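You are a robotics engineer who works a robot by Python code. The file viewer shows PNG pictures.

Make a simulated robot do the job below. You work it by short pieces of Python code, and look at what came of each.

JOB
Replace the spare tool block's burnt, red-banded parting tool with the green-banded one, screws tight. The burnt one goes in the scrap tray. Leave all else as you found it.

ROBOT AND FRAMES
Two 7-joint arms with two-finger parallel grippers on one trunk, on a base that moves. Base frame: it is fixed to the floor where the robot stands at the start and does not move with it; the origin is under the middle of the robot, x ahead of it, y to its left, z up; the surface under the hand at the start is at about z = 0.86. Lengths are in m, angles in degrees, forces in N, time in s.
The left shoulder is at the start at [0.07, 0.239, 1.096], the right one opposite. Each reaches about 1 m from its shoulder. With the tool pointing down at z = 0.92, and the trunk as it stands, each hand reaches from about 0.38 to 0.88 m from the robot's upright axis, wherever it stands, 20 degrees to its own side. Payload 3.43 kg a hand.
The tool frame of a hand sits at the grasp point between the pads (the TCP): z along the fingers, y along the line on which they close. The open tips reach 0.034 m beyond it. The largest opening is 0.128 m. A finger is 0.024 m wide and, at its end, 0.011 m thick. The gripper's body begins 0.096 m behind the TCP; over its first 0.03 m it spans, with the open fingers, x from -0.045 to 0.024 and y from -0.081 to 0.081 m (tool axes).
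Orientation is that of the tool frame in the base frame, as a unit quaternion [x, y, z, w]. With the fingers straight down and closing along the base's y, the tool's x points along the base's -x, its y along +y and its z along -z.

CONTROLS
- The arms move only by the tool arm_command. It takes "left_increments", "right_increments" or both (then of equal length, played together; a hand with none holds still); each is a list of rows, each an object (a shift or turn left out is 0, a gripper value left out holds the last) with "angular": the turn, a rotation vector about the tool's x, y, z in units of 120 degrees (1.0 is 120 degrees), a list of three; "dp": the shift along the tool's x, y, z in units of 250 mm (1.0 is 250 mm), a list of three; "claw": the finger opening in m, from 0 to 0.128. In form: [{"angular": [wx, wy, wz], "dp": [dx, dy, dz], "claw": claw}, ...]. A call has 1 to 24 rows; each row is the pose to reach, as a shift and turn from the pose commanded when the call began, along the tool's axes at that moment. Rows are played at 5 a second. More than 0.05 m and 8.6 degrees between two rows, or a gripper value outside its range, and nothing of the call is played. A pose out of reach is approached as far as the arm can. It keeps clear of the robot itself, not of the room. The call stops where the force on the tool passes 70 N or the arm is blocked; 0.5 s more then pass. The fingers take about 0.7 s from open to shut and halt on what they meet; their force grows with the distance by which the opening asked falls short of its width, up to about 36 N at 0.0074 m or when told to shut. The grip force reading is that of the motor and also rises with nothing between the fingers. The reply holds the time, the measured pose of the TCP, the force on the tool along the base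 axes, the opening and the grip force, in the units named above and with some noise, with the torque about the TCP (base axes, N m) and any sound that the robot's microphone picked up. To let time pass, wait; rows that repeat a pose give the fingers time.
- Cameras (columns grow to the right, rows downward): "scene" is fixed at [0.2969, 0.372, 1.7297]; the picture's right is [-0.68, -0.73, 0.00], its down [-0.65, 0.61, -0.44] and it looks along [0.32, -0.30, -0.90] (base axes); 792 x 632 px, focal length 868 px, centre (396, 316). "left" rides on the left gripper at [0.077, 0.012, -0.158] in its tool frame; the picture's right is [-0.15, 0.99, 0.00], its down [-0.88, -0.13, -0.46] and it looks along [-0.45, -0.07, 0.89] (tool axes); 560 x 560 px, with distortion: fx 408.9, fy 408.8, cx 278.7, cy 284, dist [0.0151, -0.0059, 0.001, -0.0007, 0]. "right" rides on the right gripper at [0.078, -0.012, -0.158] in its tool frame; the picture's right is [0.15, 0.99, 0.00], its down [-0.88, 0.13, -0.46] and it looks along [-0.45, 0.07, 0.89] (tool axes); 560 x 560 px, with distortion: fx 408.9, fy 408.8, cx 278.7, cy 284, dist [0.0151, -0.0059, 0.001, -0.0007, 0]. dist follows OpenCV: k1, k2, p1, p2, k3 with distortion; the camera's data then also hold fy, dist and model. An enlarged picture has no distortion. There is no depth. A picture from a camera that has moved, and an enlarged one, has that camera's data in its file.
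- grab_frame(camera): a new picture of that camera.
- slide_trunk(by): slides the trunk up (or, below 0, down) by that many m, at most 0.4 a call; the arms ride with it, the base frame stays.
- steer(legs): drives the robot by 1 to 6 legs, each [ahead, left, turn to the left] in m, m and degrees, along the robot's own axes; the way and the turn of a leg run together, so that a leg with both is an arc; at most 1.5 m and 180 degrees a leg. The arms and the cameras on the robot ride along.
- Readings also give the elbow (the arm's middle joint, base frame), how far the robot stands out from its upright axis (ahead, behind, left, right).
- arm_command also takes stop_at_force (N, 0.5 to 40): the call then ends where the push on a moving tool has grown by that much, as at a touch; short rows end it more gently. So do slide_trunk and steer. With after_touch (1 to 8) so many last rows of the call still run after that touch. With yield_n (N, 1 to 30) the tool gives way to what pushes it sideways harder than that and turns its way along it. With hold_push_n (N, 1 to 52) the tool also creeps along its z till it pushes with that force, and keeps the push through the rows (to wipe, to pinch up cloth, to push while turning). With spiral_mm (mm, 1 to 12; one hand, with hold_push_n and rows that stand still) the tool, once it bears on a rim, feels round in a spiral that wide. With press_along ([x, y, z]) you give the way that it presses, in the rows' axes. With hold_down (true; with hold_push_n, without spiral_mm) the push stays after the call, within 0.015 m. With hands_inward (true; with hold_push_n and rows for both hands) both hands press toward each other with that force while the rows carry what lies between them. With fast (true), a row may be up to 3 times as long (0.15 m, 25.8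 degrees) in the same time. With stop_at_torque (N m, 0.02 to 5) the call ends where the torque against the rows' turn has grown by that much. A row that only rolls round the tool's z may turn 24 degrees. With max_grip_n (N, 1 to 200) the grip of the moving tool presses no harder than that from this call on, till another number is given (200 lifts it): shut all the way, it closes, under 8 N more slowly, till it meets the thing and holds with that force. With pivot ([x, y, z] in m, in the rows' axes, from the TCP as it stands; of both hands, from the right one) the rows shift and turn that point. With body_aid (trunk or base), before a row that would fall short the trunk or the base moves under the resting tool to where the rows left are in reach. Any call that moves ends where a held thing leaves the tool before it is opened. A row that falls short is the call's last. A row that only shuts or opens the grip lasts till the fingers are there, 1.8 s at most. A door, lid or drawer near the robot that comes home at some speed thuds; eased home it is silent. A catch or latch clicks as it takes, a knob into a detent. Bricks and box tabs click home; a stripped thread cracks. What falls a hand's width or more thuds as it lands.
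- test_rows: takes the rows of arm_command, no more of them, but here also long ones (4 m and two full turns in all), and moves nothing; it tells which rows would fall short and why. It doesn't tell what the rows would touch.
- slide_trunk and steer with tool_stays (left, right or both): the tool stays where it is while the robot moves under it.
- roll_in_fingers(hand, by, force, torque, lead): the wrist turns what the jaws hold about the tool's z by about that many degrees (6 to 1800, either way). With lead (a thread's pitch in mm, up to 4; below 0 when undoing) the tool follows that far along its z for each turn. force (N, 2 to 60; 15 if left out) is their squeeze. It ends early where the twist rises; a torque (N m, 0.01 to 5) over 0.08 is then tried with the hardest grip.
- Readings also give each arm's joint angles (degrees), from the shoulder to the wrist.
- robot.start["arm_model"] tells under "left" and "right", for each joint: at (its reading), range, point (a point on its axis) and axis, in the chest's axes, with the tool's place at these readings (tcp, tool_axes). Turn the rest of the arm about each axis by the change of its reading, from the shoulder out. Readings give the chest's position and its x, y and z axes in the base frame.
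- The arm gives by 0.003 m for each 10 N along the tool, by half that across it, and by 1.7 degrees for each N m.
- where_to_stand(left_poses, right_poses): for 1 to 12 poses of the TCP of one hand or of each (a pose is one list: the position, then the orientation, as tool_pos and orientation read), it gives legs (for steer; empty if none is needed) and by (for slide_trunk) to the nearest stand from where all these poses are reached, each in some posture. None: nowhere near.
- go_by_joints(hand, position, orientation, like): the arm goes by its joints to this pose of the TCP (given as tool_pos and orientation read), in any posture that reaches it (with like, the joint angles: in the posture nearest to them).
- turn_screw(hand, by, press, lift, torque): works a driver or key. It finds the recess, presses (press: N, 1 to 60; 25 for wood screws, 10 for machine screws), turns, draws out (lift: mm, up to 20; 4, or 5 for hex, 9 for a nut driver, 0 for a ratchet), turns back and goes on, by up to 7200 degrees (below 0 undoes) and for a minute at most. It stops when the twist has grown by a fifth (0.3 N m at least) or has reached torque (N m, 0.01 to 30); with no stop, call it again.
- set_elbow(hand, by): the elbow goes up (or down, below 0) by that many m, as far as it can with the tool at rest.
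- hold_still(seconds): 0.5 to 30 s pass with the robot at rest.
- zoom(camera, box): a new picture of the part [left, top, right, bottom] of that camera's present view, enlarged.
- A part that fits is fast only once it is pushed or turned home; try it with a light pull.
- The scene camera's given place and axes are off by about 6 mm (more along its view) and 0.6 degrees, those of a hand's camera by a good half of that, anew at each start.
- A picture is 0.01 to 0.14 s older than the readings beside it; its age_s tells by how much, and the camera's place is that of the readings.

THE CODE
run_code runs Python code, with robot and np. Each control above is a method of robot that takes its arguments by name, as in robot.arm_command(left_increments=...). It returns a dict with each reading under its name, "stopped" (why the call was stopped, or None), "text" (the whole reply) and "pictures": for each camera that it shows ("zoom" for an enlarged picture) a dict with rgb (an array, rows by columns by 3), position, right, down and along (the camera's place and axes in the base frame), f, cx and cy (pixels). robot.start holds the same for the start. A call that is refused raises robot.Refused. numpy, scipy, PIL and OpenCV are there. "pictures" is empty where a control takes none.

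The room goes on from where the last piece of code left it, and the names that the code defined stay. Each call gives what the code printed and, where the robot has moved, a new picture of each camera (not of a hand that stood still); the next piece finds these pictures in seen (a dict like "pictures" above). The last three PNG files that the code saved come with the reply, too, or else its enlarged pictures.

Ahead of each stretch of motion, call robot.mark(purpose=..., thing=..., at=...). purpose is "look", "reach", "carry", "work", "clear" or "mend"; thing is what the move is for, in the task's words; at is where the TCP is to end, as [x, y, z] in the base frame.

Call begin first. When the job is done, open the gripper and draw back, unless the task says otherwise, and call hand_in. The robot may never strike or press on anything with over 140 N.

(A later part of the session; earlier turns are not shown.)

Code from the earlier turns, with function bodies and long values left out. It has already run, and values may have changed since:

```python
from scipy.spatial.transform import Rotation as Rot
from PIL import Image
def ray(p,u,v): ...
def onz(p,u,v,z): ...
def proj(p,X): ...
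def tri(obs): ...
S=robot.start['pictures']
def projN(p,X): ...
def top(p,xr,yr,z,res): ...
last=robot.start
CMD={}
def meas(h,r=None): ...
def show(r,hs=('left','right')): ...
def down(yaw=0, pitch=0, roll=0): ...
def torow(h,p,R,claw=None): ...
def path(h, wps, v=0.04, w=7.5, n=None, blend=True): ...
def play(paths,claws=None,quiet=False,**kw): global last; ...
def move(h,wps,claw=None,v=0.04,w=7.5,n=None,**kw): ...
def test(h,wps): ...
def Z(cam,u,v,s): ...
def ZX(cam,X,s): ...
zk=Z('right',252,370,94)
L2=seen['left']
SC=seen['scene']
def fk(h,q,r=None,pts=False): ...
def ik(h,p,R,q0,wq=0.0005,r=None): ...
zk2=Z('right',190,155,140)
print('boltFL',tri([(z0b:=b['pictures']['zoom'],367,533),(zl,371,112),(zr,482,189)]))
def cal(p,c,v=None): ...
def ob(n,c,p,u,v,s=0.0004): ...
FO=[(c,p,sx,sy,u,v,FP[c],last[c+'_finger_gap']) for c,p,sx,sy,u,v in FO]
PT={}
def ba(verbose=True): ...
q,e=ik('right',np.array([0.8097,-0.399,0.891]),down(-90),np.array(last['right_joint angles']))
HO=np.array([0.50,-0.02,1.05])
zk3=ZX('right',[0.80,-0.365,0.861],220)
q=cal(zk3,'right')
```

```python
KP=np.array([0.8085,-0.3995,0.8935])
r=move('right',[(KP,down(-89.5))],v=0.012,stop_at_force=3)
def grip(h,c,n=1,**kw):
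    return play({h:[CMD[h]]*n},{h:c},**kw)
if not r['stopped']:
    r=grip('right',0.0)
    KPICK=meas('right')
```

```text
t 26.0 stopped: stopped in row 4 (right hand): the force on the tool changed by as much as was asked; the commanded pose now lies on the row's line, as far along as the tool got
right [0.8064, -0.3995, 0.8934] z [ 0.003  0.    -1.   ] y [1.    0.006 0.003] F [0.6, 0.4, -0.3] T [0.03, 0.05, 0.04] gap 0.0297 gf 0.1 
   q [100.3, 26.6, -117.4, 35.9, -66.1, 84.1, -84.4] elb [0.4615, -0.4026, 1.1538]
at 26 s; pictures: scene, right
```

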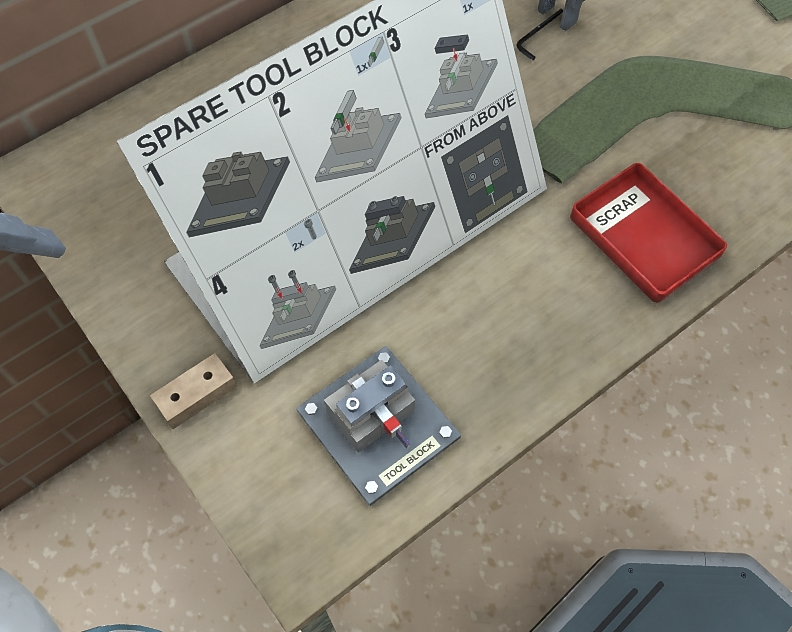

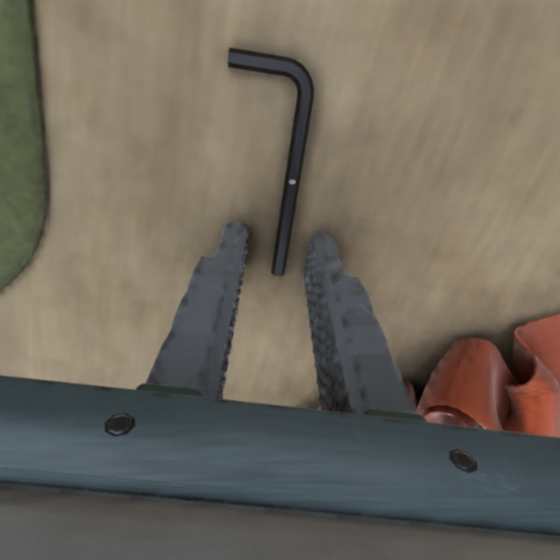

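```python
p,R=CMD['right']
r=play({'right':[(p+[0.0012,0,0.0004],R)]*2},{'right':[0.02,0.0]})
KPICK=meas('right')
robot.mark(purpose='carry',thing='hex key',at=[0.50,0.0,1.05])
if 0.003<r['right_finger_gap']<0.009:
    r=move('right',[([0.79,-0.395,0.96],down(-85))])
    zk4=robot.zoom(camera='right',box=[150,20,430,300])['pictures']['zoom']
```

```text
t 27.1 stopped: None
right [0.8097, -0.3983, 0.8944] z [-0.001 -0.001 -1.   ] y [ 1.     0.006 -0.001] F [-0.3, 0.3, 2.9] T [0.09, 0.04, 0.03] gap 0.0058 gf 35.5 
   q [99.7, 25.4, -117.2, 33.1, -65.9, 85.1, -85.8] elb [0.4685, -0.3983, 1.1508]
t 28.4 stopped: stopped in row 3 (right hand): the held thing left the tool; the commanded pose is now the measured one
right [0.793, -0.3979, 0.9607] z [-0.003 -0.003 -1.   ] y [ 0.997  0.083 -0.003] F [-0.1, 0.9, 0.5] T [-0.02, -0.01, -0.02] gap 0.0 gf 28.4 
   q [106.1, 28.2, -116.5, 39.7, -66.9, 89.2, -86.7] elb [0.4524, -0.4169, 1.1904]
at 28 s; pictures: scene, right, 074_zoom.png
```

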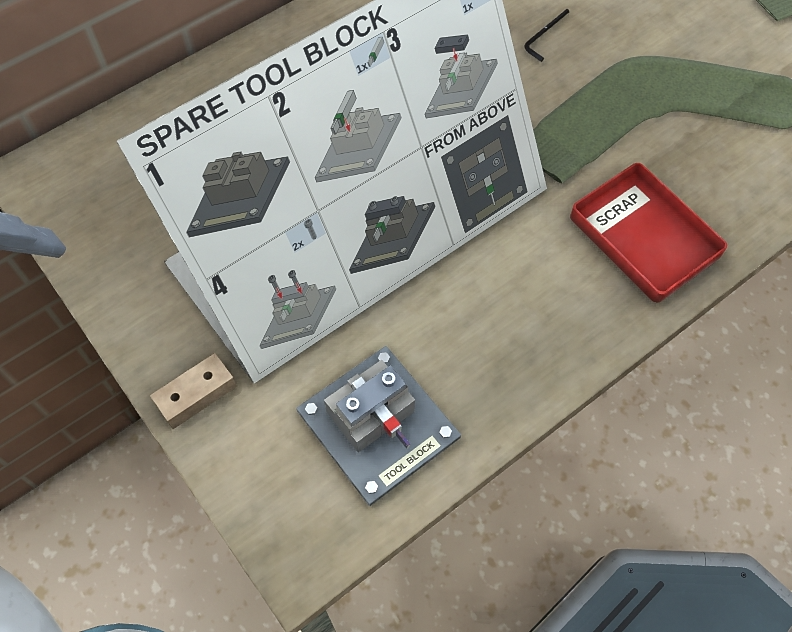

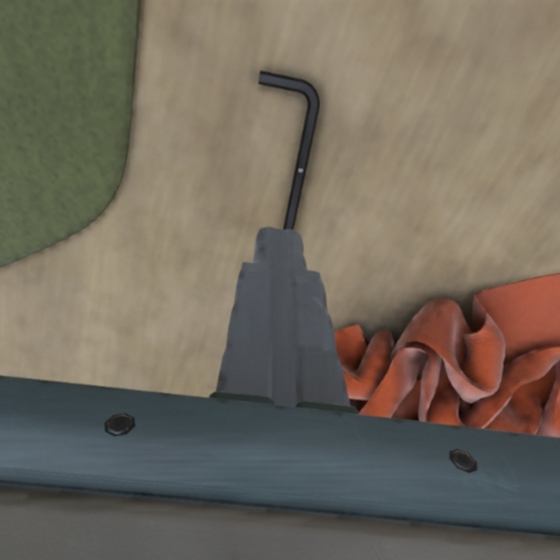

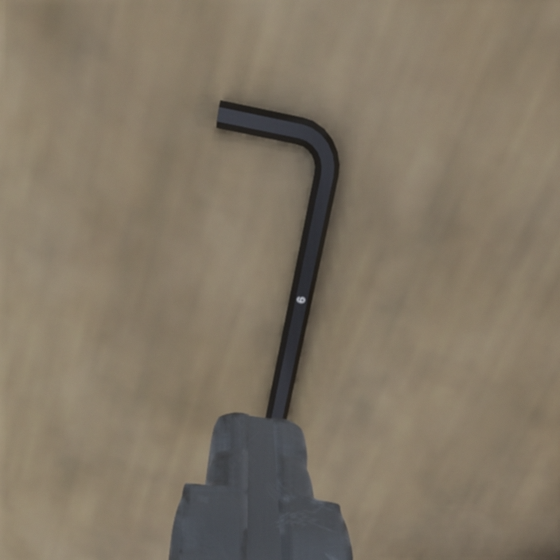

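```python
q=cal(zk4,'right')
lab=onz(q,301,300,0.8645);sh=onz(q,218,113,0.8645);a1=onz(q,277,415,0.8645);a2=onz(q,325,178,0.8645)
tdir=(a1-a2)/np.linalg.norm(a1-a2);print(lab,sh,tdir)
corner=lab+tdir*((sh-lab)@tdir);print(corner)
g=corner+tdir*0.024;yaw=np.degrees(np.arctan2(tdir[1],tdir[0]));print(g,yaw)
robot.mark(purpose='mend',thing='hex key',at=[g[0],g[1],0.891])
r=move('right',[([g[0],g[1],0.925],down(yaw)),([g[0],g[1],0.901],down(yaw))],claw=0.024,v=0.025)
r=move('right',[([g[0],g[1],0.887],down(yaw))],v=0.0015,stop_at_force=4)
print(r['text'])
```

```text
[ 0.8012 -0.3685  0.8645] [ 0.7661 -0.3248  0.8645] [ 0.0531 -0.9986  0.    ]
[ 0.7988 -0.323   0.8645]
[ 0.8001 -0.347   0.8645] -86.95676367281438
t 30.2 stopped: None
right [0.7996, -0.3474, 0.899] z [ 0.003  0.003 -1.   ] y [0.998 0.058 0.003] F [0.2, 0.0, 0.3] T [-0.04, 0.0, 0.01] gap 0.0239 gf 0.1 
   q [101.9, 26.5, -115.9, 44.8, -67.7, 83.2, -78.6] elb [0.462, -0.4042, 1.1616]
t 32.5 stopped: stopped in row 9 (right hand): the force on the tool changed by as much as was asked; the commanded pose now lies on the row's line, as far along as the tool got
right [0.8004, -0.3465, 0.8944] z [ 0.  0. -1.] y [0.998 0.058 0.   ] F [1.2, 0.0, 1.0] T [-0.05, 0.0, 0.06] gap 0.0239 gf 0.6 
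   q [101.4, 26.3, -115.8, 44.5, -67.9, 83.0, -78.7] elb [0.4618, -0.401, 1.1631]
time_s: 32.5
left_tool_pos: [0.7579, 0.4008, 1.1287]
left_orientation: [0.021, 0.969, -0.232, 0.085]
left_wrist_force: [0.3, -0.5, 0.6]
left_wrist_torque: [0.01, 0.02, 0.0]
left_finger_gap: 0.128
left_gripper_force: 0.1
left_joint angles: [-57.7, 143.4, 53.5, 41.9, 145.5, -89.0, -1.5]
left_elbow: [0.3849, 0.4731, 1.2747]
right_tool_pos: [0.8004, -0.3465, 0.8944]
right_orientation: [0.686, 0.727, 0.0, 0.0]
right_wrist_force: [1.2, 0.0, 1.0]
right_wrist_torque: [-0.05, 0.0, 0.06]
right_finger_gap: 0.0239
right_gripper_force: 0.6
right_joint angles: [101.4, 26.3, -115.8, 44.5, -67.9, 83.0, -78.7]
right_elbow: [0.4618, -0.401, 1.1631]
right joints allow a turn about the tool's z of: [250.0, -90.0]
trunk travel left (down, up): [-0.577, 0.363]
robot x, y, heading: [-0.0011, -0.0002, 0.3]
stands out: [0.867, 0.299, 0.573, 0.481]
chest position: [0.0051, 0.0009, 1.0964]
chest axes: [[1.0, -0.0001, -0.005], [0.0001, 1.0, -0.0004], [0.005, 0.0004, 1.0]]
stopped in row 9 (right hand): the force on the tool changed by as much as was asked; the commanded pose now lies on the row's line, as far along as the tool got
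at 32 s; pictures: scene, right
```

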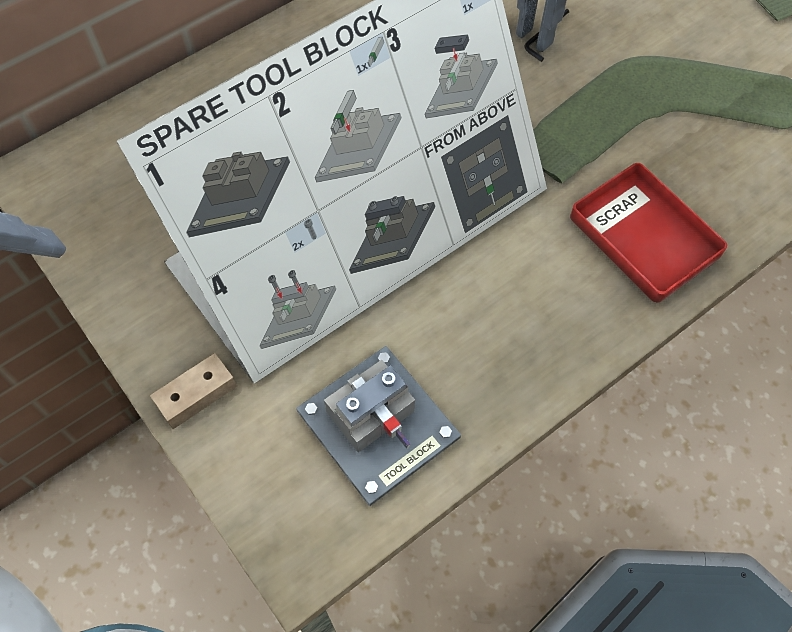

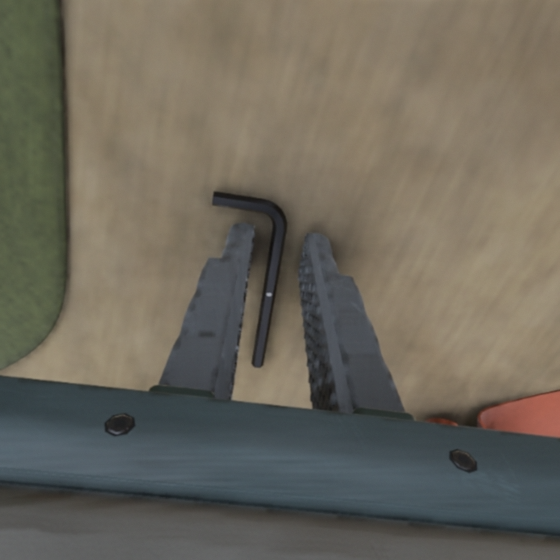

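```python
za=Z('right',265,250,140)
p,R=CMD['right']
r=play({'right':[(p+[0,0,-0.0006],R)]*2},{'right':[0.0,0.0]},max_grip_n=16)
KPICK=meas('right')
zb2=Z('right',265,250,140)
zs=Z('scene',540,53,106)
Image.fromarray(np.hstack([za['rgb'],zb2['rgb']])).save('f.png');Image.fromarray(zs['rgb']).save('z1.png')
```

```text
t 33.8 stopped: None
right [0.8005, -0.3461, 0.8944] z [-0.003 -0.    -1.   ] y [ 0.998  0.057 -0.003] F [-0.4, -0.6, 2.6] T [-0.05, -0.01, 0.02] gap 0.0063 gf 23.4 
   q [101.3, 26.1, -115.8, 44.1, -67.9, 83.1, -78.8] elb [0.4639, -0.4015, 1.1617]
at 34 s; pictures: scene, right, f.png, z1.png
```

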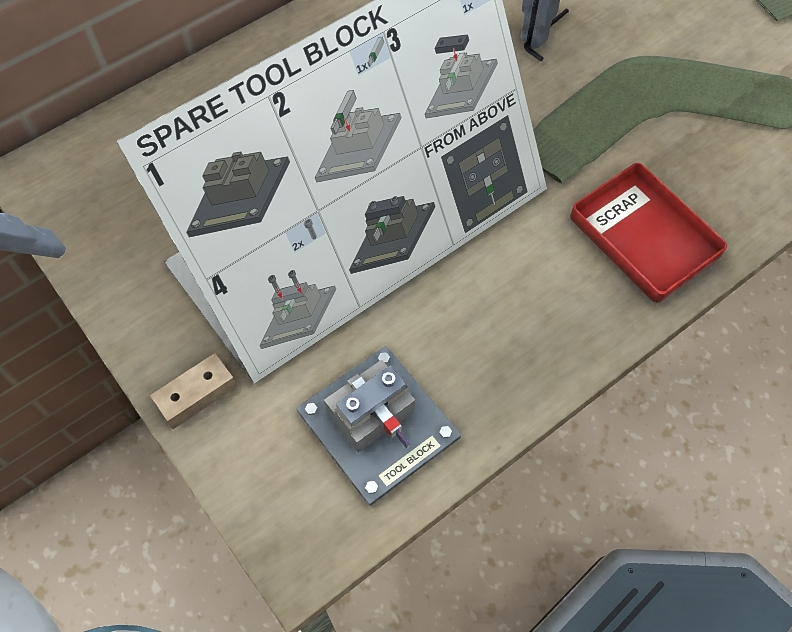

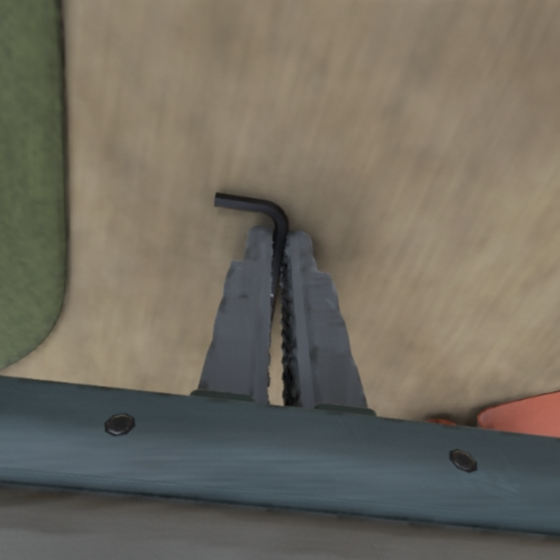

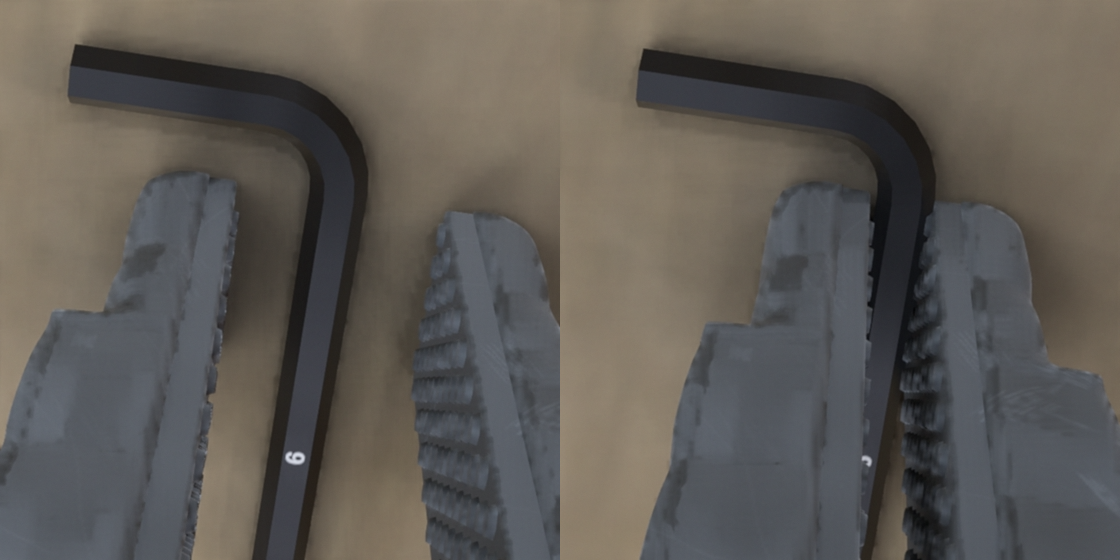

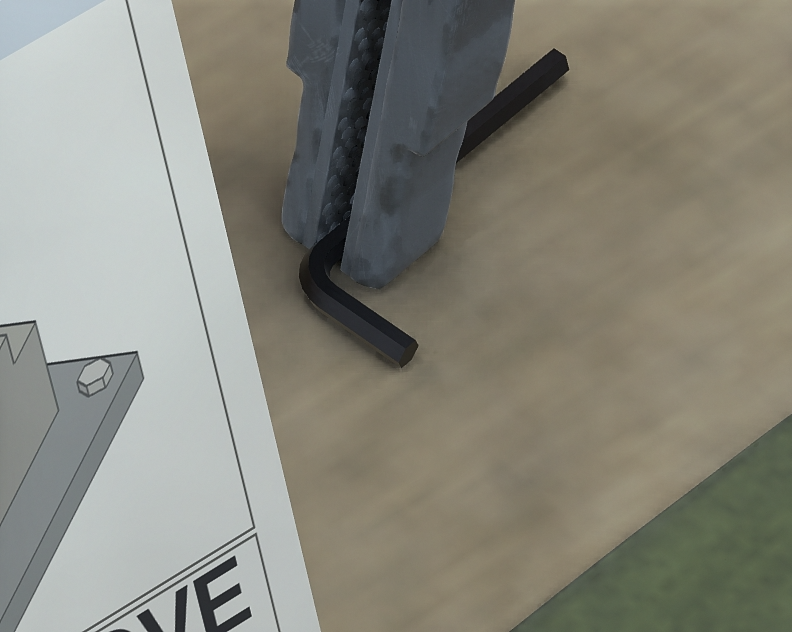

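```python
robot.mark(purpose='carry',thing='hex key',at=[0.50,0.05,1.05])
p,R=CMD['right']
r=move('right',[(p+[0,0,0.022],R)],v=0.006)
zb3=Z('right',265,250,140)
zs=Z('scene',540,53,106)
```

```text
t 35.2 stopped: None
right [0.8005, -0.348, 0.9143] z [-0.003 -0.    -1.   ] y [ 0.998  0.057 -0.003] F [0.0, -0.7, -0.1] T [0.01, 0.0, 0.01] gap 0.0063 gf 22.5 
   q [102.8, 26.0, -115.4, 43.6, -67.7, 85.0, -79.1] elb [0.4608, -0.4038, 1.1728]
at 35 s; pictures: scene, right, 085_zoom.png, 086_zoom.png
```

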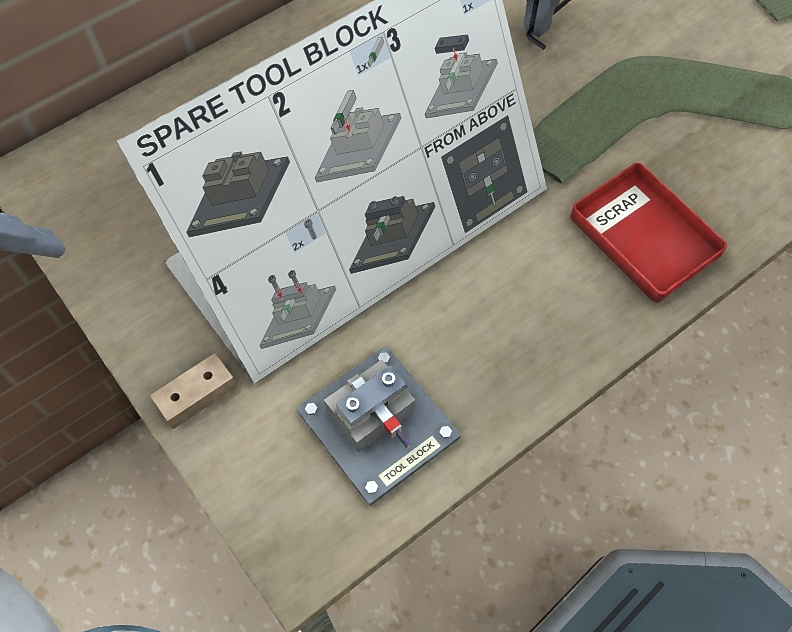

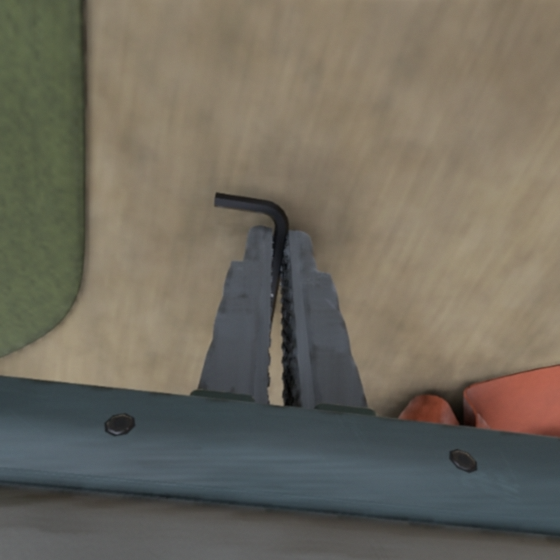

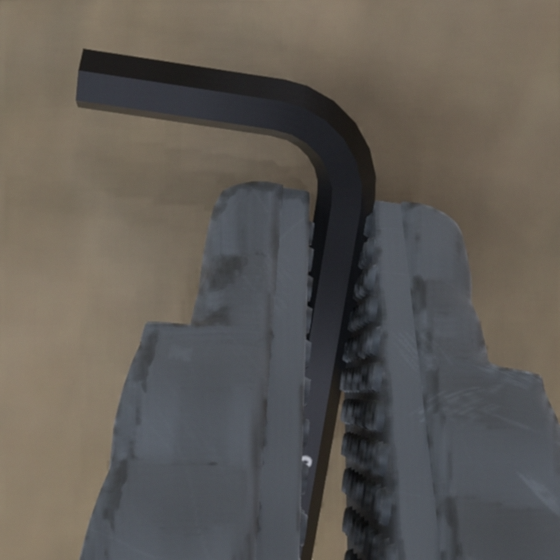

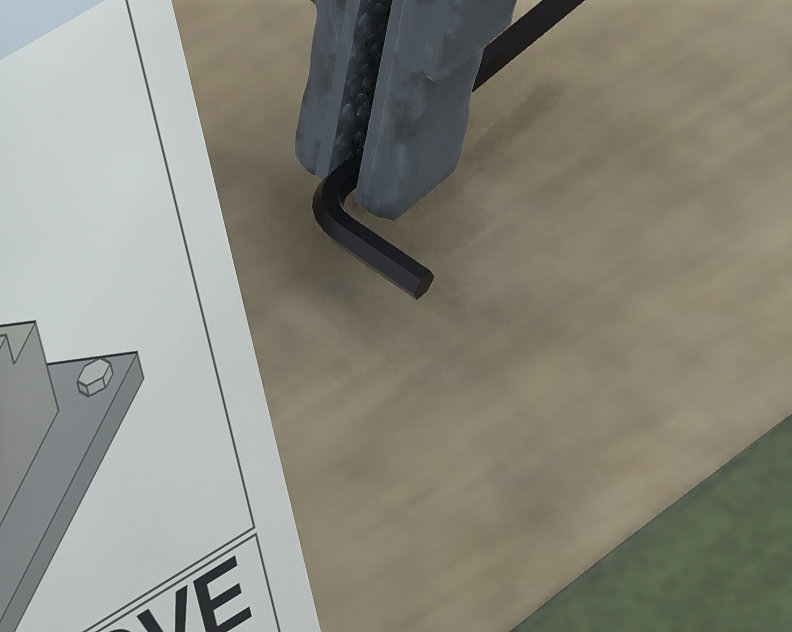

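```python
cs=cal(SC,'scene');cl=cal(L2,'left')
print(tri([(cs,137.5,165.5),(cl,101,271)]),tri([(cs,254,383),(cl,229,4)]),onz(cs,547,187,0.86),onz(cs,254,383,0.86))
qa=np.array(last['left_joint angles'])
for q0 in([115,35,-100,110,110,-75,60],[115,35,-100,110,-70,75,-120]):
    q0=np.array(q0,float)
    print('HO',ik('left',np.array([0.53,0.03,1.02]),down(0,0,-45),q0))
    for s in('screwL','screwR'):
        R=down(0);print(s,ik('left',PT[s]+[0,0,0.05]-R.apply([0.052,0,0]),R,q0))
    for tp in([0.45,0.42,1.12],[0.42,0.50,1.12],[0.48,0.30,1.10]):
        qb,e=ik('left',np.array(tp),down(0,0,-40),q0)
        P=np.array([fk('left',qa+(qb-qa)*t)[0] for t in np.linspace(0,1,7)]);print(tp,qb.round(),e);print(P.round(2).tolist())
```

```text
(array([0.7976, 0.2225, 1.0986]), [np.float64(0.0024548980866631767), np.float64(0.002454898086663041)]) (array([0.663 , 0.2425, 0.8664]), [np.float64(0.00034620994923499865), np.float64(0.00034620994923479596)]) [ 0.6244 -0.1809  0.86  ] [0.666  0.2413 0.86  ]
HO (array([102.9315,  43.1167, -92.3212, 115.579 , 117.5915, -49.2708,
        66.5815]), np.float64(1.945577432971719e-05))
screwL (array([ 114.6074,   36.4621, -107.2435,   99.5295,  108.9836,  -84.8485,
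         59.2445]), np.float64(1.0095380742300571e-05))
screwR (array([ 114.5059,   31.7697, -106.6834,   99.2364,  109.9299,  -83.7114,
         63.3386]), np.float64(1.0347733660243368e-05))
[0.45, 0.42, 1.12] [120.  81. -92. 100. 137. -97.  33.] 3.1055800239196014e-05
[[0.75, 0.4, 1.13], [0.62, 0.56, 1.26], [0.47, 0.68, 1.26], [0.4, 0.7, 1.17], [0.41, 0.64, 1.1], [0.44, 0.53, 1.09], [0.45, 0.42, 1.12]]
[0.42, 0.5, 1.12] [ 122.   86.  -92.   93.  136. -107.   26.] 3.650818455248621e-05
[[0.75, 0.4, 1.13], [0.62, 0.56, 1.27], [0.46, 0.68, 1.28], [0.36, 0.72, 1.2], [0.36, 0.68, 1.11], [0.4, 0.59, 1.09], [0.42, 0.5, 1.12]]
[0.48, 0.3, 1.1] [116.  72. -92. 110. 135. -81.  43.] 2.5137774082401507e-05
[[0.75, 0.4, 1.13], [0.63, 0.57, 1.24], [0.5, 0.67, 1.22], [0.45, 0.68, 1.13], [0.47, 0.58, 1.06], [0.5, 0.43, 1.07], [0.48, 0.3, 1.1]]
HO (array([ 102.9082,   43.1294,  -92.333 ,  115.583 ,  -62.4198,   49.2697,
       -113.436 ]), np.float64(1.9457667879015104e-05))
screwL (array([ 114.5983,   36.4795, -107.2555,   99.5295,  -71.0235,   84.8495,
       -120.7685]), np.float64(1.0090648176309634e-05))
screwR (array([ 114.497 ,   31.787 , -106.6964,   99.2373,  -70.0771,   83.7121,
       -116.6742]), np.float64(1.0340298851244903e-05))
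[0.45, 0.42, 1.12] [ 120.   81.  -92.  101.  -43.   97. -147.] 3.105382215622704e-05
[[0.75, 0.4, 1.13], [0.71, 0.7, 1.32], [0.56, 0.89, 1.45], [0.49, 0.89, 1.44], [0.52, 0.72, 1.35], [0.51, 0.49, 1.24], [0.45, 0.42, 1.12]]
[0.42, 0.5, 1.12] [ 122.   86.  -92.   93.  -44.  107. -154.] 3.650639270678046e-05
[[0.75, 0.4, 1.13], [0.71, 0.7, 1.34], [0.55, 0.89, 1.49], [0.45, 0.9, 1.49], [0.47, 0.75, 1.38], [0.47, 0.55, 1.24], [0.42, 0.5, 1.12]]
[0.48, 0.3, 1.1] [ 116.   72.  -92.  110.  -45.   81. -137.] 2.5144380936435508e-05
[[0.75, 0.4, 1.13], [0.7, 0.7, 1.28], [0.58, 0.89, 1.37], [0.55, 0.88, 1.35], [0.6, 0.67, 1.29], [0.56, 0.39, 1.21], [0.48, 0.3, 1.1]]
at 35 s; pictures: none, as the robot has not moved
```

```python
def kp(s,yaw,dz=0.05):
    R=down(yaw);return (PT[s]+[0,0,dz]-R.apply([0.052,0,0]),R)
pre=[([0.52,0.36,1.10],down(0,0,-35)),([0.53,0.03,1.02],down(0,0,-45))]
for s in('screwR','screwL'):
    test('left',pre+[kp(s,y,0.09) for y in(0,-70,-140)]+[kp(s,y) for y in range(-210,106,21)])
Rb=Rot.from_euler('x',-50,degrees=True)*down(-95)
test('left',pre+[kp('screwL',0,0.09),([0.553,0.225,0.935],Rb)])
```

```text
left hand would fall short: row 3, 4, 5, 6, 7, 8, 10, 11, 12, 13, 14, 15, 16 (row 3: joint 1, 2 at its end (1 is at the shoulder); short by 0.012 m and 4.0 degrees; another posture of the arm reaches the last pose; with body_aid the robot looks for a place from which the rows are in reach)
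left hand would fall short: row 6, 7, 8 (row 6: joint 2, 7 at its end (1 is at the shoulder); short by 0.009 m and 40.0 degrees; another posture of the arm reaches the last pose; with body_aid the robot looks for a place from which the rows are in reach)
every row is in reach
at 35 s; pictures: scene
```

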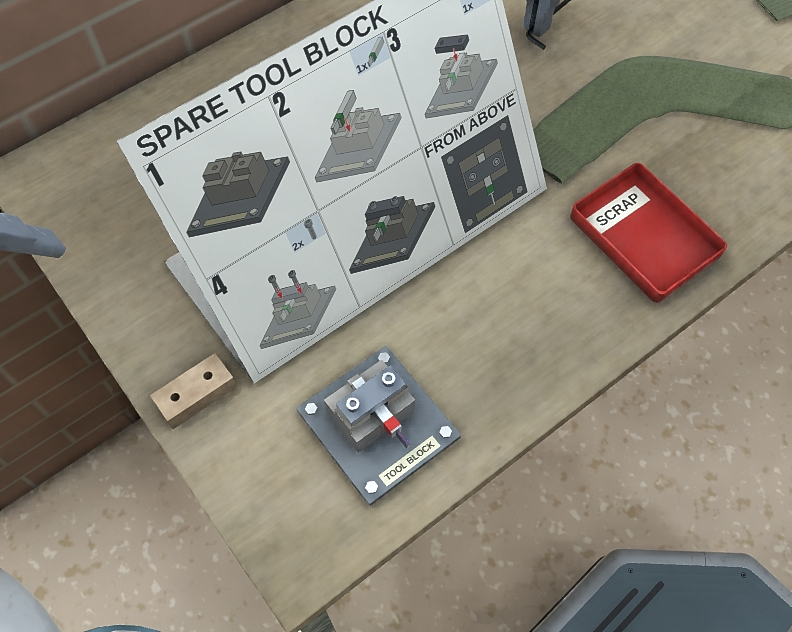

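```python
robot.mark(purpose='reach',thing='hex key',at=[0.53,0.02,1.02])
q0=np.array([115,35,-100,110,110,-75,60.])
for tp in([0.48,0.30,1.10],[0.46,0.40,1.12],[0.45,0.46,1.12],[0.44,0.52,1.12],[0.44,0.58,1.13]):
    R=down(0,0,-35)
    qb,e=ik('left',np.array(tp),R,q0)
    try:
        r=robot.go_by_joints(hand='left',position=tp,orientation=R.as_quat().tolist(),like=qb.tolist())
        last=r;CMD['left']=meas('left');show(r);print(r['text'][-300:]);break
    except robot.Refused as ex: print(tp,ex)
```

```text
t 44.5 stopped: None
left [0.4803, 0.301, 1.1014] z [ 0.001 -0.574 -0.819] y [-0.002  0.819 -0.574] F [0.7, 0.4, 0.3] T [-0.01, -0.01, 0.0] gap 0.128 gf 0.0 
   q [114.4, 70.2, -87.6, 111.4, 131.8, -84.5, 47.8] elb [0.2317, 0.6321, 1.1727]
right [0.8006, -0.3475, 0.9143] z [-0.003 -0.    -1.   ] y [ 0.998  0.057 -0.003] F [0.1, -0.2, -0.1] T [-0.03, 0.0, -0.02] gap 0.0063 gf 22.9 
   q [102.7, 25.8, -115.4, 43.1, -67.6, 85.1, -79.4] elb [0.4619, -0.3993, 1.1704]
.1, -79.4]
right_elbow: [0.4619, -0.3993, 1.1704]
trunk travel left (down, up): [-0.577, 0.363]
robot x, y, heading: [-0.0011, -0.0002, 0.3]
stands out: [0.867, 0.299, 0.707, 0.476]
chest position: [0.0043, 0.0012, 1.0962]
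chest axes: [[1.0, 0.0, -0.0043], [0.0, 1.0, -0.0007], [0.0043, 0.0007, 1.0]]
at 44 s; pictures: scene, left
```

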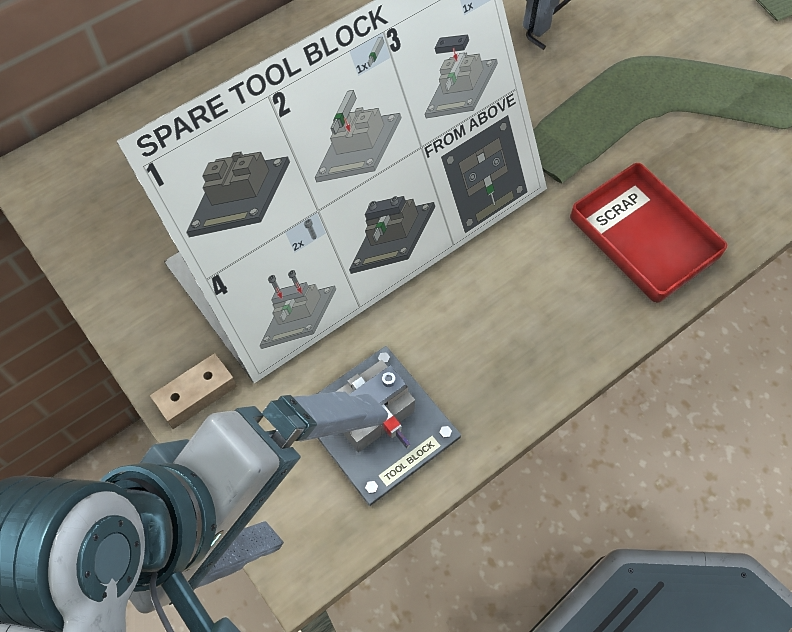

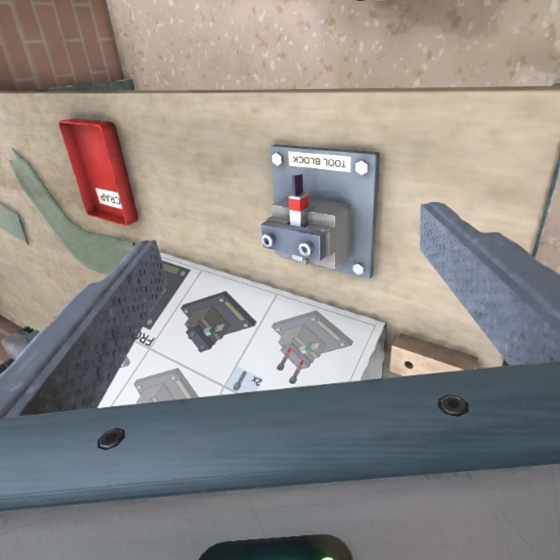

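```python
zl4=Z('left',318,212,140);zl5=Z('left',303,222,94)
RR=down(0,0,45);RL=down(0,0,-45)
HOR=np.array([0.485,-0.045,1.005])
KG=HOR+RR.apply([-0.0285,0,0.031])   # point on the key's long arm for the left pads
HOL=KG-RL.apply([0,0,0.021])
print(KG,HOL)
wr=[([0.77,-0.35,0.97],down(-85)),([0.52,-0.30,1.0],down(-40,0,20)),(HOR,RR)]
wl=[(HOL-RL.apply([0,0,0.045]),RL)]
test('right',wr);test('left',wl)
for s in('screwR','screwL'):
    test('left',wl+[kp(s,y,0.09) for y in(0,-70,-140)]+[kp(s,y) for y in range(-210,106,21)])
```

```text
[ 0.5135 -0.0231  0.9831] [ 0.5135 -0.0082  0.9979]
every row is in reach
every row is in reach
left hand would fall short: row 5, 6, 7 (row 5: joint 3, 7 at its end (1 is at the shoulder); short by 0.01 m and 37.0 degrees; another posture of the arm reaches the last pose; with body_aid the robot looks for a place from which the rows are in reach)
left hand would fall short: row 5, 6, 7 (row 5: joint 3, 7 at its end (1 is at the shoulder); short by 0.009 m and 36.0 degrees; another posture of the arm reaches the last pose; with body_aid the robot looks for a place from which the rows are in reach)
at 44 s; pictures: scene, 094_zoom.png, 095_zoom.png
```

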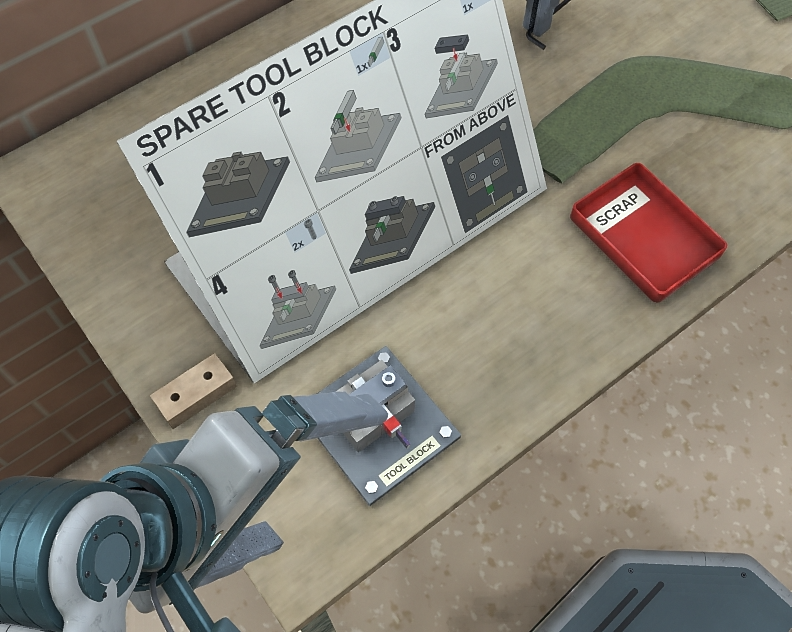

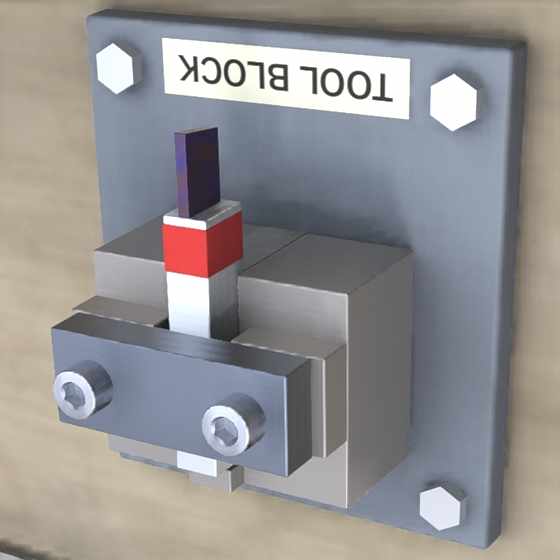

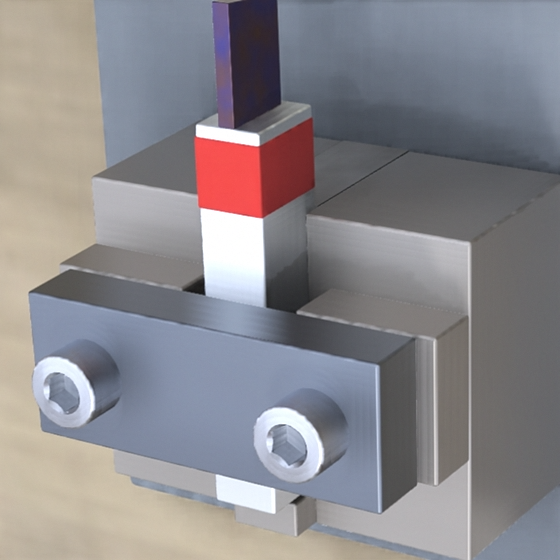

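```python
robot.mark(purpose='carry',thing='hex key',at=HOR.tolist())
pr=path('right',wr,v=0.032,w=6.5);pl=path('left',wl,n=len(pr));print(len(pr))
r=play({'right':pr,'left':pl},{'left':0.03})
kc=HOR+RR.apply([-0.015,-0.005,0.031])
h1=ZX('left',kc,200);h2=Z('right',265,250,140);h3=ZX('scene',kc,130)
```

```text
20
t 49.7 stopped: None
right [0.4857, -0.0475, 1.0019] z [ 0.     0.709 -0.705] y [0.006 0.705 0.709] F [-0.2, 1.4, -0.4] T [-0.02, 0.02, -0.06] gap 0.0063 gf 23.2 
   q [106.0, 47.7, -97.1, 125.2, -65.2, 44.1, -108.9] elb [0.3682, -0.5342, 1.1765]
left [0.512, 0.0216, 1.0296] z [-0.002 -0.704 -0.71 ] y [ 0.004  0.71  -0.704] F [-0.2, 0.7, 0.7] T [0.02, -0.01, -0.01] gap 0.0299 gf 0.0 
   q [105.8, 42.8, -93.4, 118.7, 117.3, -47.8, 70.2] elb [0.3943, 0.5062, 1.1841]
at 50 s; pictures: scene, right, left, 103_zoom.png, 104_zoom.png, 106_zoom.png
```

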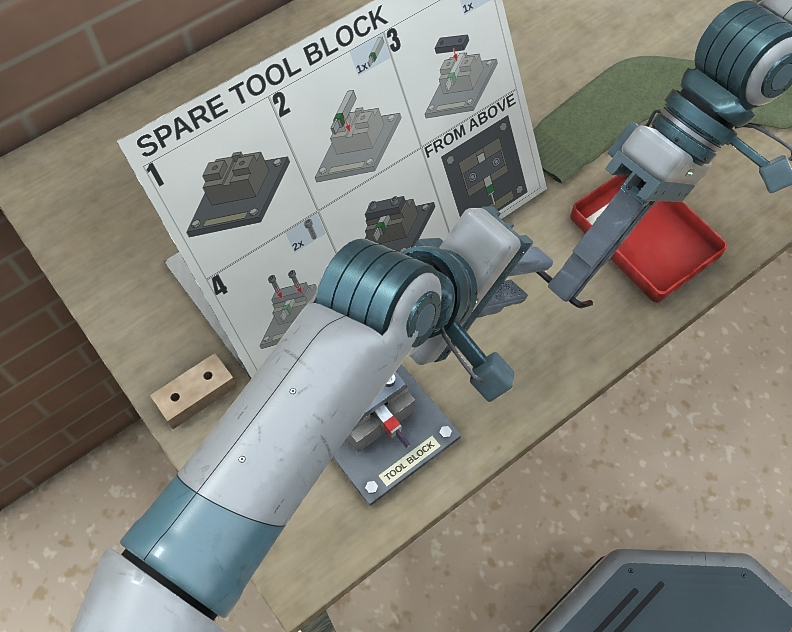

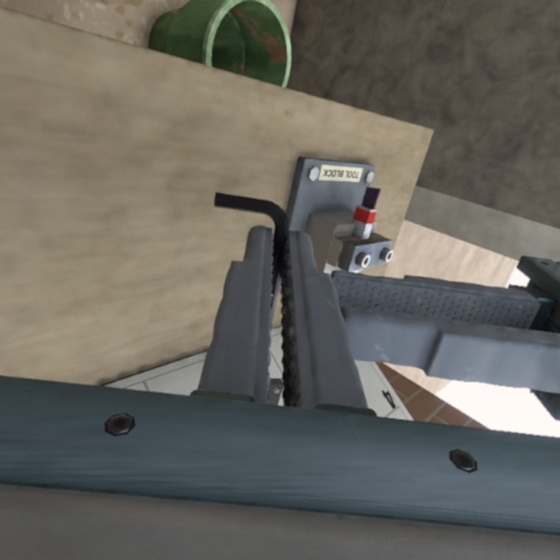

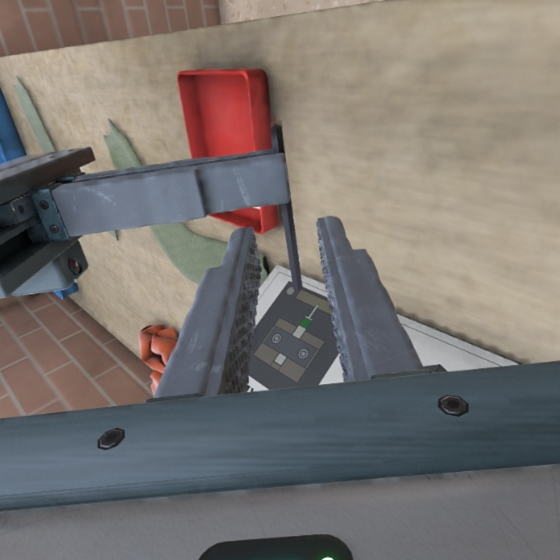

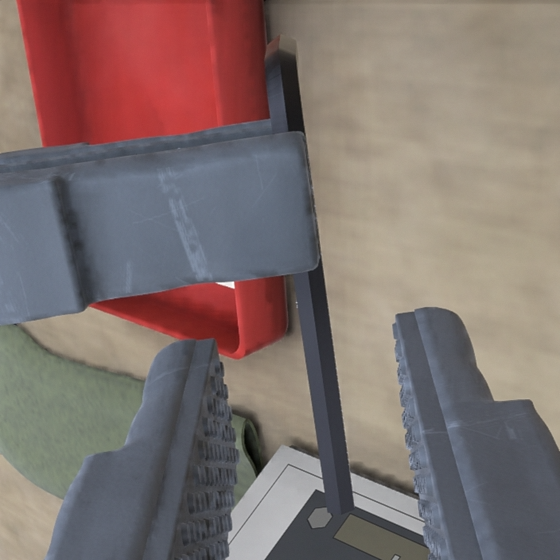

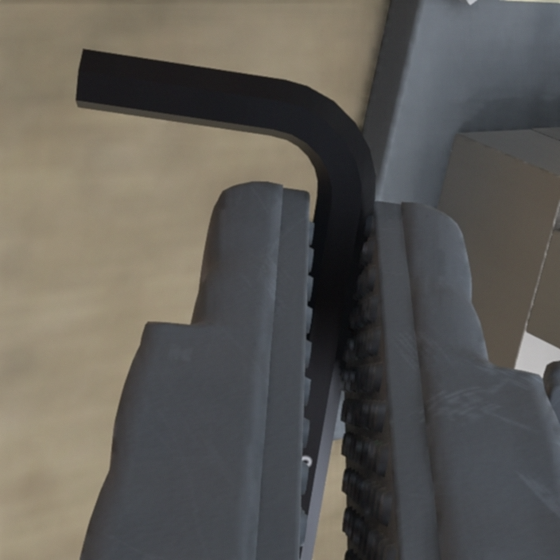

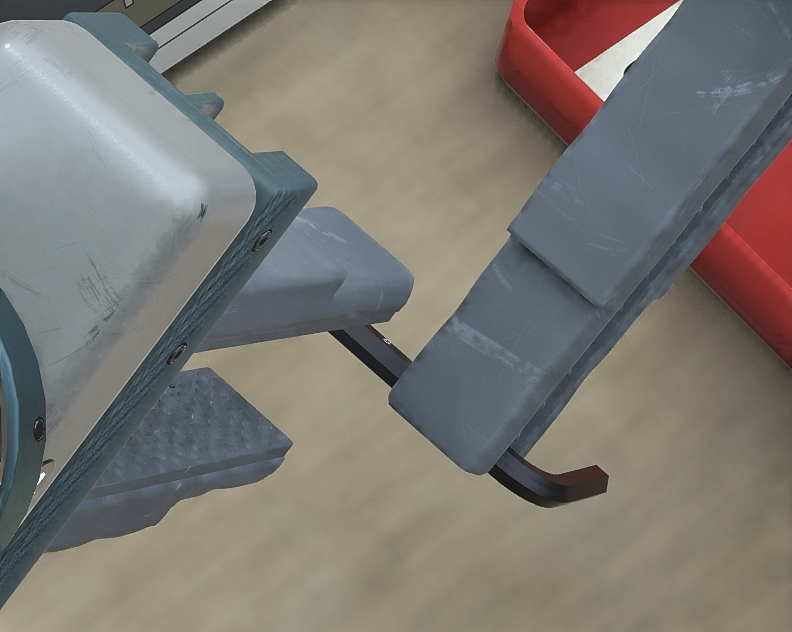

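```python
g=robot.grab_frame(camera='right');print(g['text'],g['taken'])
MOUNT={}
for h in('left','right'):
    L=[]
    for rr in(robot.start,r):
        p=rr['pictures'][h];P,R=meas(h,rr)
        A=Rot.from_matrix(np.array([p['right'],p['down'],p['along']]).T)
        L.append((R.inv().apply(p['position']-P),R.inv()*A));print(h,L[-1][0],L[-1][1].as_matrix().T.round(4).tolist())
    MOUNT[h]=(np.mean([l[0] for l in L],0),Rot.concatenate([l[1] for l in L]).mean())
def pose_of(p,h):
    A=Rot.from_matrix(np.array([p['right'],p['down'],p['along']]).T);R=A*MOUNT[h][1].inv()
    return np.array(p['position'])-R.apply(MOUNT[h][0]),R
def now(h): return pose_of(robot.grab_frame(camera=h)['pictures'][h],h)
for i in range(3):
    for h in('left','right'):
        p,R=now(h);print(h,p,((p-CMD[h][0])*1000).round(2),np.degrees((CMD[h][1].inv()*R).as_rotvec()).round(2))
pR,RRm=pose_of(h2,'right');pL,RLm=pose_of(h1,'left')
for n,k in dict(tip=[-0.0685,0,0.031],short=[0.0235,-0.034,0.031],label=[-0.0205,0,0.028]).items():
    X=pR+RRm.apply(k);print(n,RLm.inv().apply(X-pL),proj(cal(h1,'left'),X),proj(cal(h2,'right'),X),proj(cal(h3,'scene'),X))
```

```text
taken 
left [ 0.0771  0.0114 -0.1572] [[-0.1471, 0.9891, 0.0013], [-0.8795, -0.1302, -0.4578], [-0.4527, -0.0685, 0.889]]
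Traceback (most recent call last):
  File "code36", line 6, in <module>
    p=rr['pictures'][h];P,R=meas(h,rr)
      ~~~~~~~~~~~~~~^^^
KeyError: 'left'
at 50 s; pictures: none, as the robot has not moved
```

```python
MOUNT={}
for h in('left','right'):
    L=[]
    for rr,p in((robot.start,S[h]),(last,seen[h])):
        P,R=meas(h,rr)
        A=Rot.from_matrix(np.array([p['right'],p['down'],p['along']]).T)
        L.append((R.inv().apply(p['position']-P),R.inv()*A));print(h,L[-1][0],L[-1][1].as_matrix().T.round(4).tolist())
    MOUNT[h]=L[0]
def pose_of(p,h):
    A=Rot.from_matrix(np.array([p['right'],p['down'],p['along']]).T);R=A*MOUNT[h][1].inv()
    return np.array(p['position'])-R.apply(MOUNT[h][0]),R
def now(h): return pose_of(robot.grab_frame(camera=h)['pictures'][h],h)
for i in range(3):
    for h in('left','right'):
        p,R=now(h);print(h,p,((p-CMD[h][0])*1000).round(2),np.degrees((CMD[h][1].inv()*R).as_rotvec()).round(2))
pR,RRm=pose_of(h2,'right');pL,RLm=pose_of(h1,'left')
for n,k in dict(tip=[-0.0685,0,0.031],short=[0.0235,-0.034,0.031],label=[-0.0205,0,0.028]).items():
    X=pR+RRm.apply(k);print(n,RLm.inv().apply(X-pL),proj(cal(h1,'left'),X),proj(cal(h2,'right'),X),proj(cal(h3,'scene'),X))
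t=robot.test_rows(left_increments=[{'dp':[0,0,0]}]);print(t.keys())
```

```text
left [ 0.0771  0.0114 -0.1572] [[-0.1471, 0.9891, 0.0013], [-0.8795, -0.1302, -0.4578], [-0.4527, -0.0685, 0.889]]
left [ 0.0775  0.0126 -0.1582] [[-0.1446, 0.9895, 0.0009], [-0.8813, -0.1284, -0.4547], [-0.4498, -0.0665, 0.8906]]
right [ 0.0772 -0.0102 -0.1587] [[0.1456, 0.9893, -0.0013], [-0.8799, 0.1289, -0.4573], [-0.4523, 0.0677, 0.8893]]
right [ 0.0789 -0.01   -0.159 ] [[0.1459, 0.9893, 0.0006], [-0.8802, 0.1301, -0.4565], [-0.4517, 0.0661, 0.8897]]
left [0.5111 0.0232 1.0289] [-2.4  -0.43 -0.8 ] [-0.28  0.28  0.07]
right [ 0.4839 -0.0476  1.002 ] [-1.06 -2.63 -3.01] [-0.07  0.01  0.34]
left [0.5111 0.0232 1.0289] [-2.4  -0.43 -0.8 ] [-0.28  0.28  0.07]
right [ 0.4839 -0.0476  1.002 ] [-1.06 -2.63 -3.01] [-0.07  0.01  0.34]
left [0.5111 0.0232 1.0289] [-2.4  -0.43 -0.8 ] [-0.28  0.28  0.07]
right [ 0.4839 -0.0476  1.002 ] [-1.06 -2.63 -3.01] [-0.07  0.01  0.34]
tip [-0.0417 -0.0003  0.0693] [331.8742 499.0045] [244.8587 724.4607] [224.2222 209.5459]
short [ 0.0504 -0.0005  0.1032] [271.9572  43.1128] [50.8221 59.6719] [611.3367 481.3236]
label [ 0.0063 -0.0033  0.0692] [287.2255 292.7495] [289.5847 440.7699] [403.0016 345.7633]
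dict_keys(['stopped', 'text', 'every row is in reach', 'pictures'])
at 50 s; pictures: scene
```

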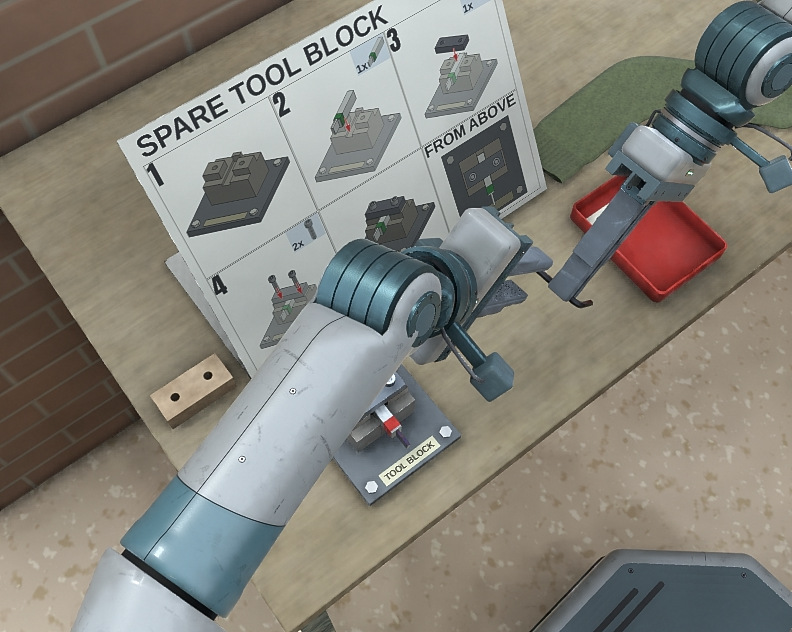

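```python
for h,s in(('left',1),('right',-1)):
    MOUNT[h]=(np.array([0.0775,s*0.0116,-0.158]),Rot.from_matrix(np.array([[-s*0.1456,0.9893,0],[-0.8807,-s*0.1296,-0.4557],[-0.4508,-s*0.0663,0.8901]]).T))
FO=[(c_,p,sx,sy,u,v,pose_of(p,c_),g) for c_,p,sx,sy,u,v,_,g in FO]
ob('screwL','left',zl5,286,445);ob('screwR','left',zl5,61,392)
ob('boltFL','left',zl4,453.5,102);ob('boltFR','left',zl4,115,68)
ob('boltBL','left',zl4,440,508.5);ob('boltBL','scene',z0b,154,258)
ob('lab2','left',h1,296,303);ob('lab2','right',h2,305,462);ob('lab2','scene',h3,387,341)
ba()
zr2=Z('right',352,215,130)
def sync(*hs):
    for h in hs: CMD[h]=now(h)
pR,RRm=pose_of(h2,'right');pL,RLm=pose_of(h1,'left')
sh,e=tri([(cal(h2,'right'),80,78),(cal(h3,'scene'),600,480),(cal(h1,'left'),281,52)]);print(e)
for X in(PT['lab2'],sh): print('R',RRm.inv().apply(X-pR),'L',RLm.inv().apply(X-pL))
```

```text
scene [-0.92 -2.23 -1.85] [ 0.55 -0.12 -0.2 ]
left [-4.22  2.1   0.78] [ 0.01 -0.19 -0.37]
right [ 0.61 -0.98  1.5 ] [ 0.1   0.14 -0.01]
fp [-0.0926  1.4473 -0.0736]
finger right [0.07 0.2 ]
finger right [-0.1 -0. ]
finger right [-0.04 -0.08]
finger right [-0.08  0.08]
finger left [-0.03 -0.01]
finger left [ 0.02 -0.23]
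finger left [ 0.01 -0.05]
finger left [0.   0.15]
klabel [ 0.8079 -0.3628  0.8644] [('right', [-0.1, 0.0]), ('right', [0.2, -0.2]), ('scene', [0.0, 0.0]), ('right', [0.1, 0.1])]
screwL [0.5501 0.1958 0.9384] [('scene', [-0.1, 0.2]), ('left', [-0.3, 0.5]), ('left', [0.2, -0.3])]
screwR [0.5463 0.1519 0.9379] [('scene', [-0.1, 0.1]), ('left', [-0.2, 0.3]), ('left', [0.2, -0.2])]
boltFL [0.4905 0.2269 0.8758] [('scene', [0.1, -0.1]), ('left', [0.2, 0.1]), ('right', [0.0, -0.1]), ('left', [-0.1, -0.1])]
boltFR [0.4819 0.1311 0.8749] [('scene', [0.1, -0.4]), ('left', [0.2, -0.2]), ('right', [0.1, 0.1]), ('left', [0.0, -0.0])]
boltBR [0.5875 0.1213 0.8749] [('scene', [-0.0, -0.1]), ('right', [0.0, -0.1])]
holeL [0.6966 0.3155 0.8889] [('scene', [0.1, 0.7]), ('left', [0.0, 0.1]), ('left', [-0.3, 0.4])]
holeR [0.6928 0.2761 0.8887] [('scene', [0.2, 0.3]), ('left', [0.3, -0.1]), ('left', [-0.4, 0.4])]
toe1 [ 0.4549 -0.5075  0.8617] [('right', [-0.5, 1.3]), ('right', [0.4, -1.1])]
toe2 [ 0.4789 -0.5461  0.8579] [('right', [-0.2, 0.9]), ('right', [0.2, -0.8])]
footR [ 0.8123 -0.1944  0.861 ] [('right', [0.2, 0.2]), ('right', [-0.2, -0.2])]
footL [0.8555 0.2203 0.8573] [('scene', [0.0, 0.1]), ('left', [-0.0, 0.1])]
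ktip [ 0.8086 -0.4106  0.8639] [('right', [0.1, -0.3]), ('right', [0.2, -0.2]), ('right', [-0.5, 0.1])]
kshort [ 0.7744 -0.3187  0.8646] [('right', [0.2, 0.3]), ('right', [0.1, -0.3]), ('right', [0.2, 0.1])]
boltBL [0.5957 0.2177 0.8769] [('left', [-0.1, -0.2]), ('scene', [-0.2, -0.1])]
lab2 [ 0.5066 -0.0265  0.9835] [('left', [-0.0, 0.9]), ('right', [-0.0, -0.5]), ('scene', [0.2, 0.0])]
[np.float64(0.0004175731826163605), np.float64(0.0003421732487260161), np.float64(0.0004128561332770827)]
R [-0.022   0.0003  0.0289] L [ 0.0051 -0.0026  0.0667]
R [ 0.0229 -0.0326  0.0318] L [0.0501 0.0003 0.0994]
at 50 s; pictures: 117_zoom.png
```

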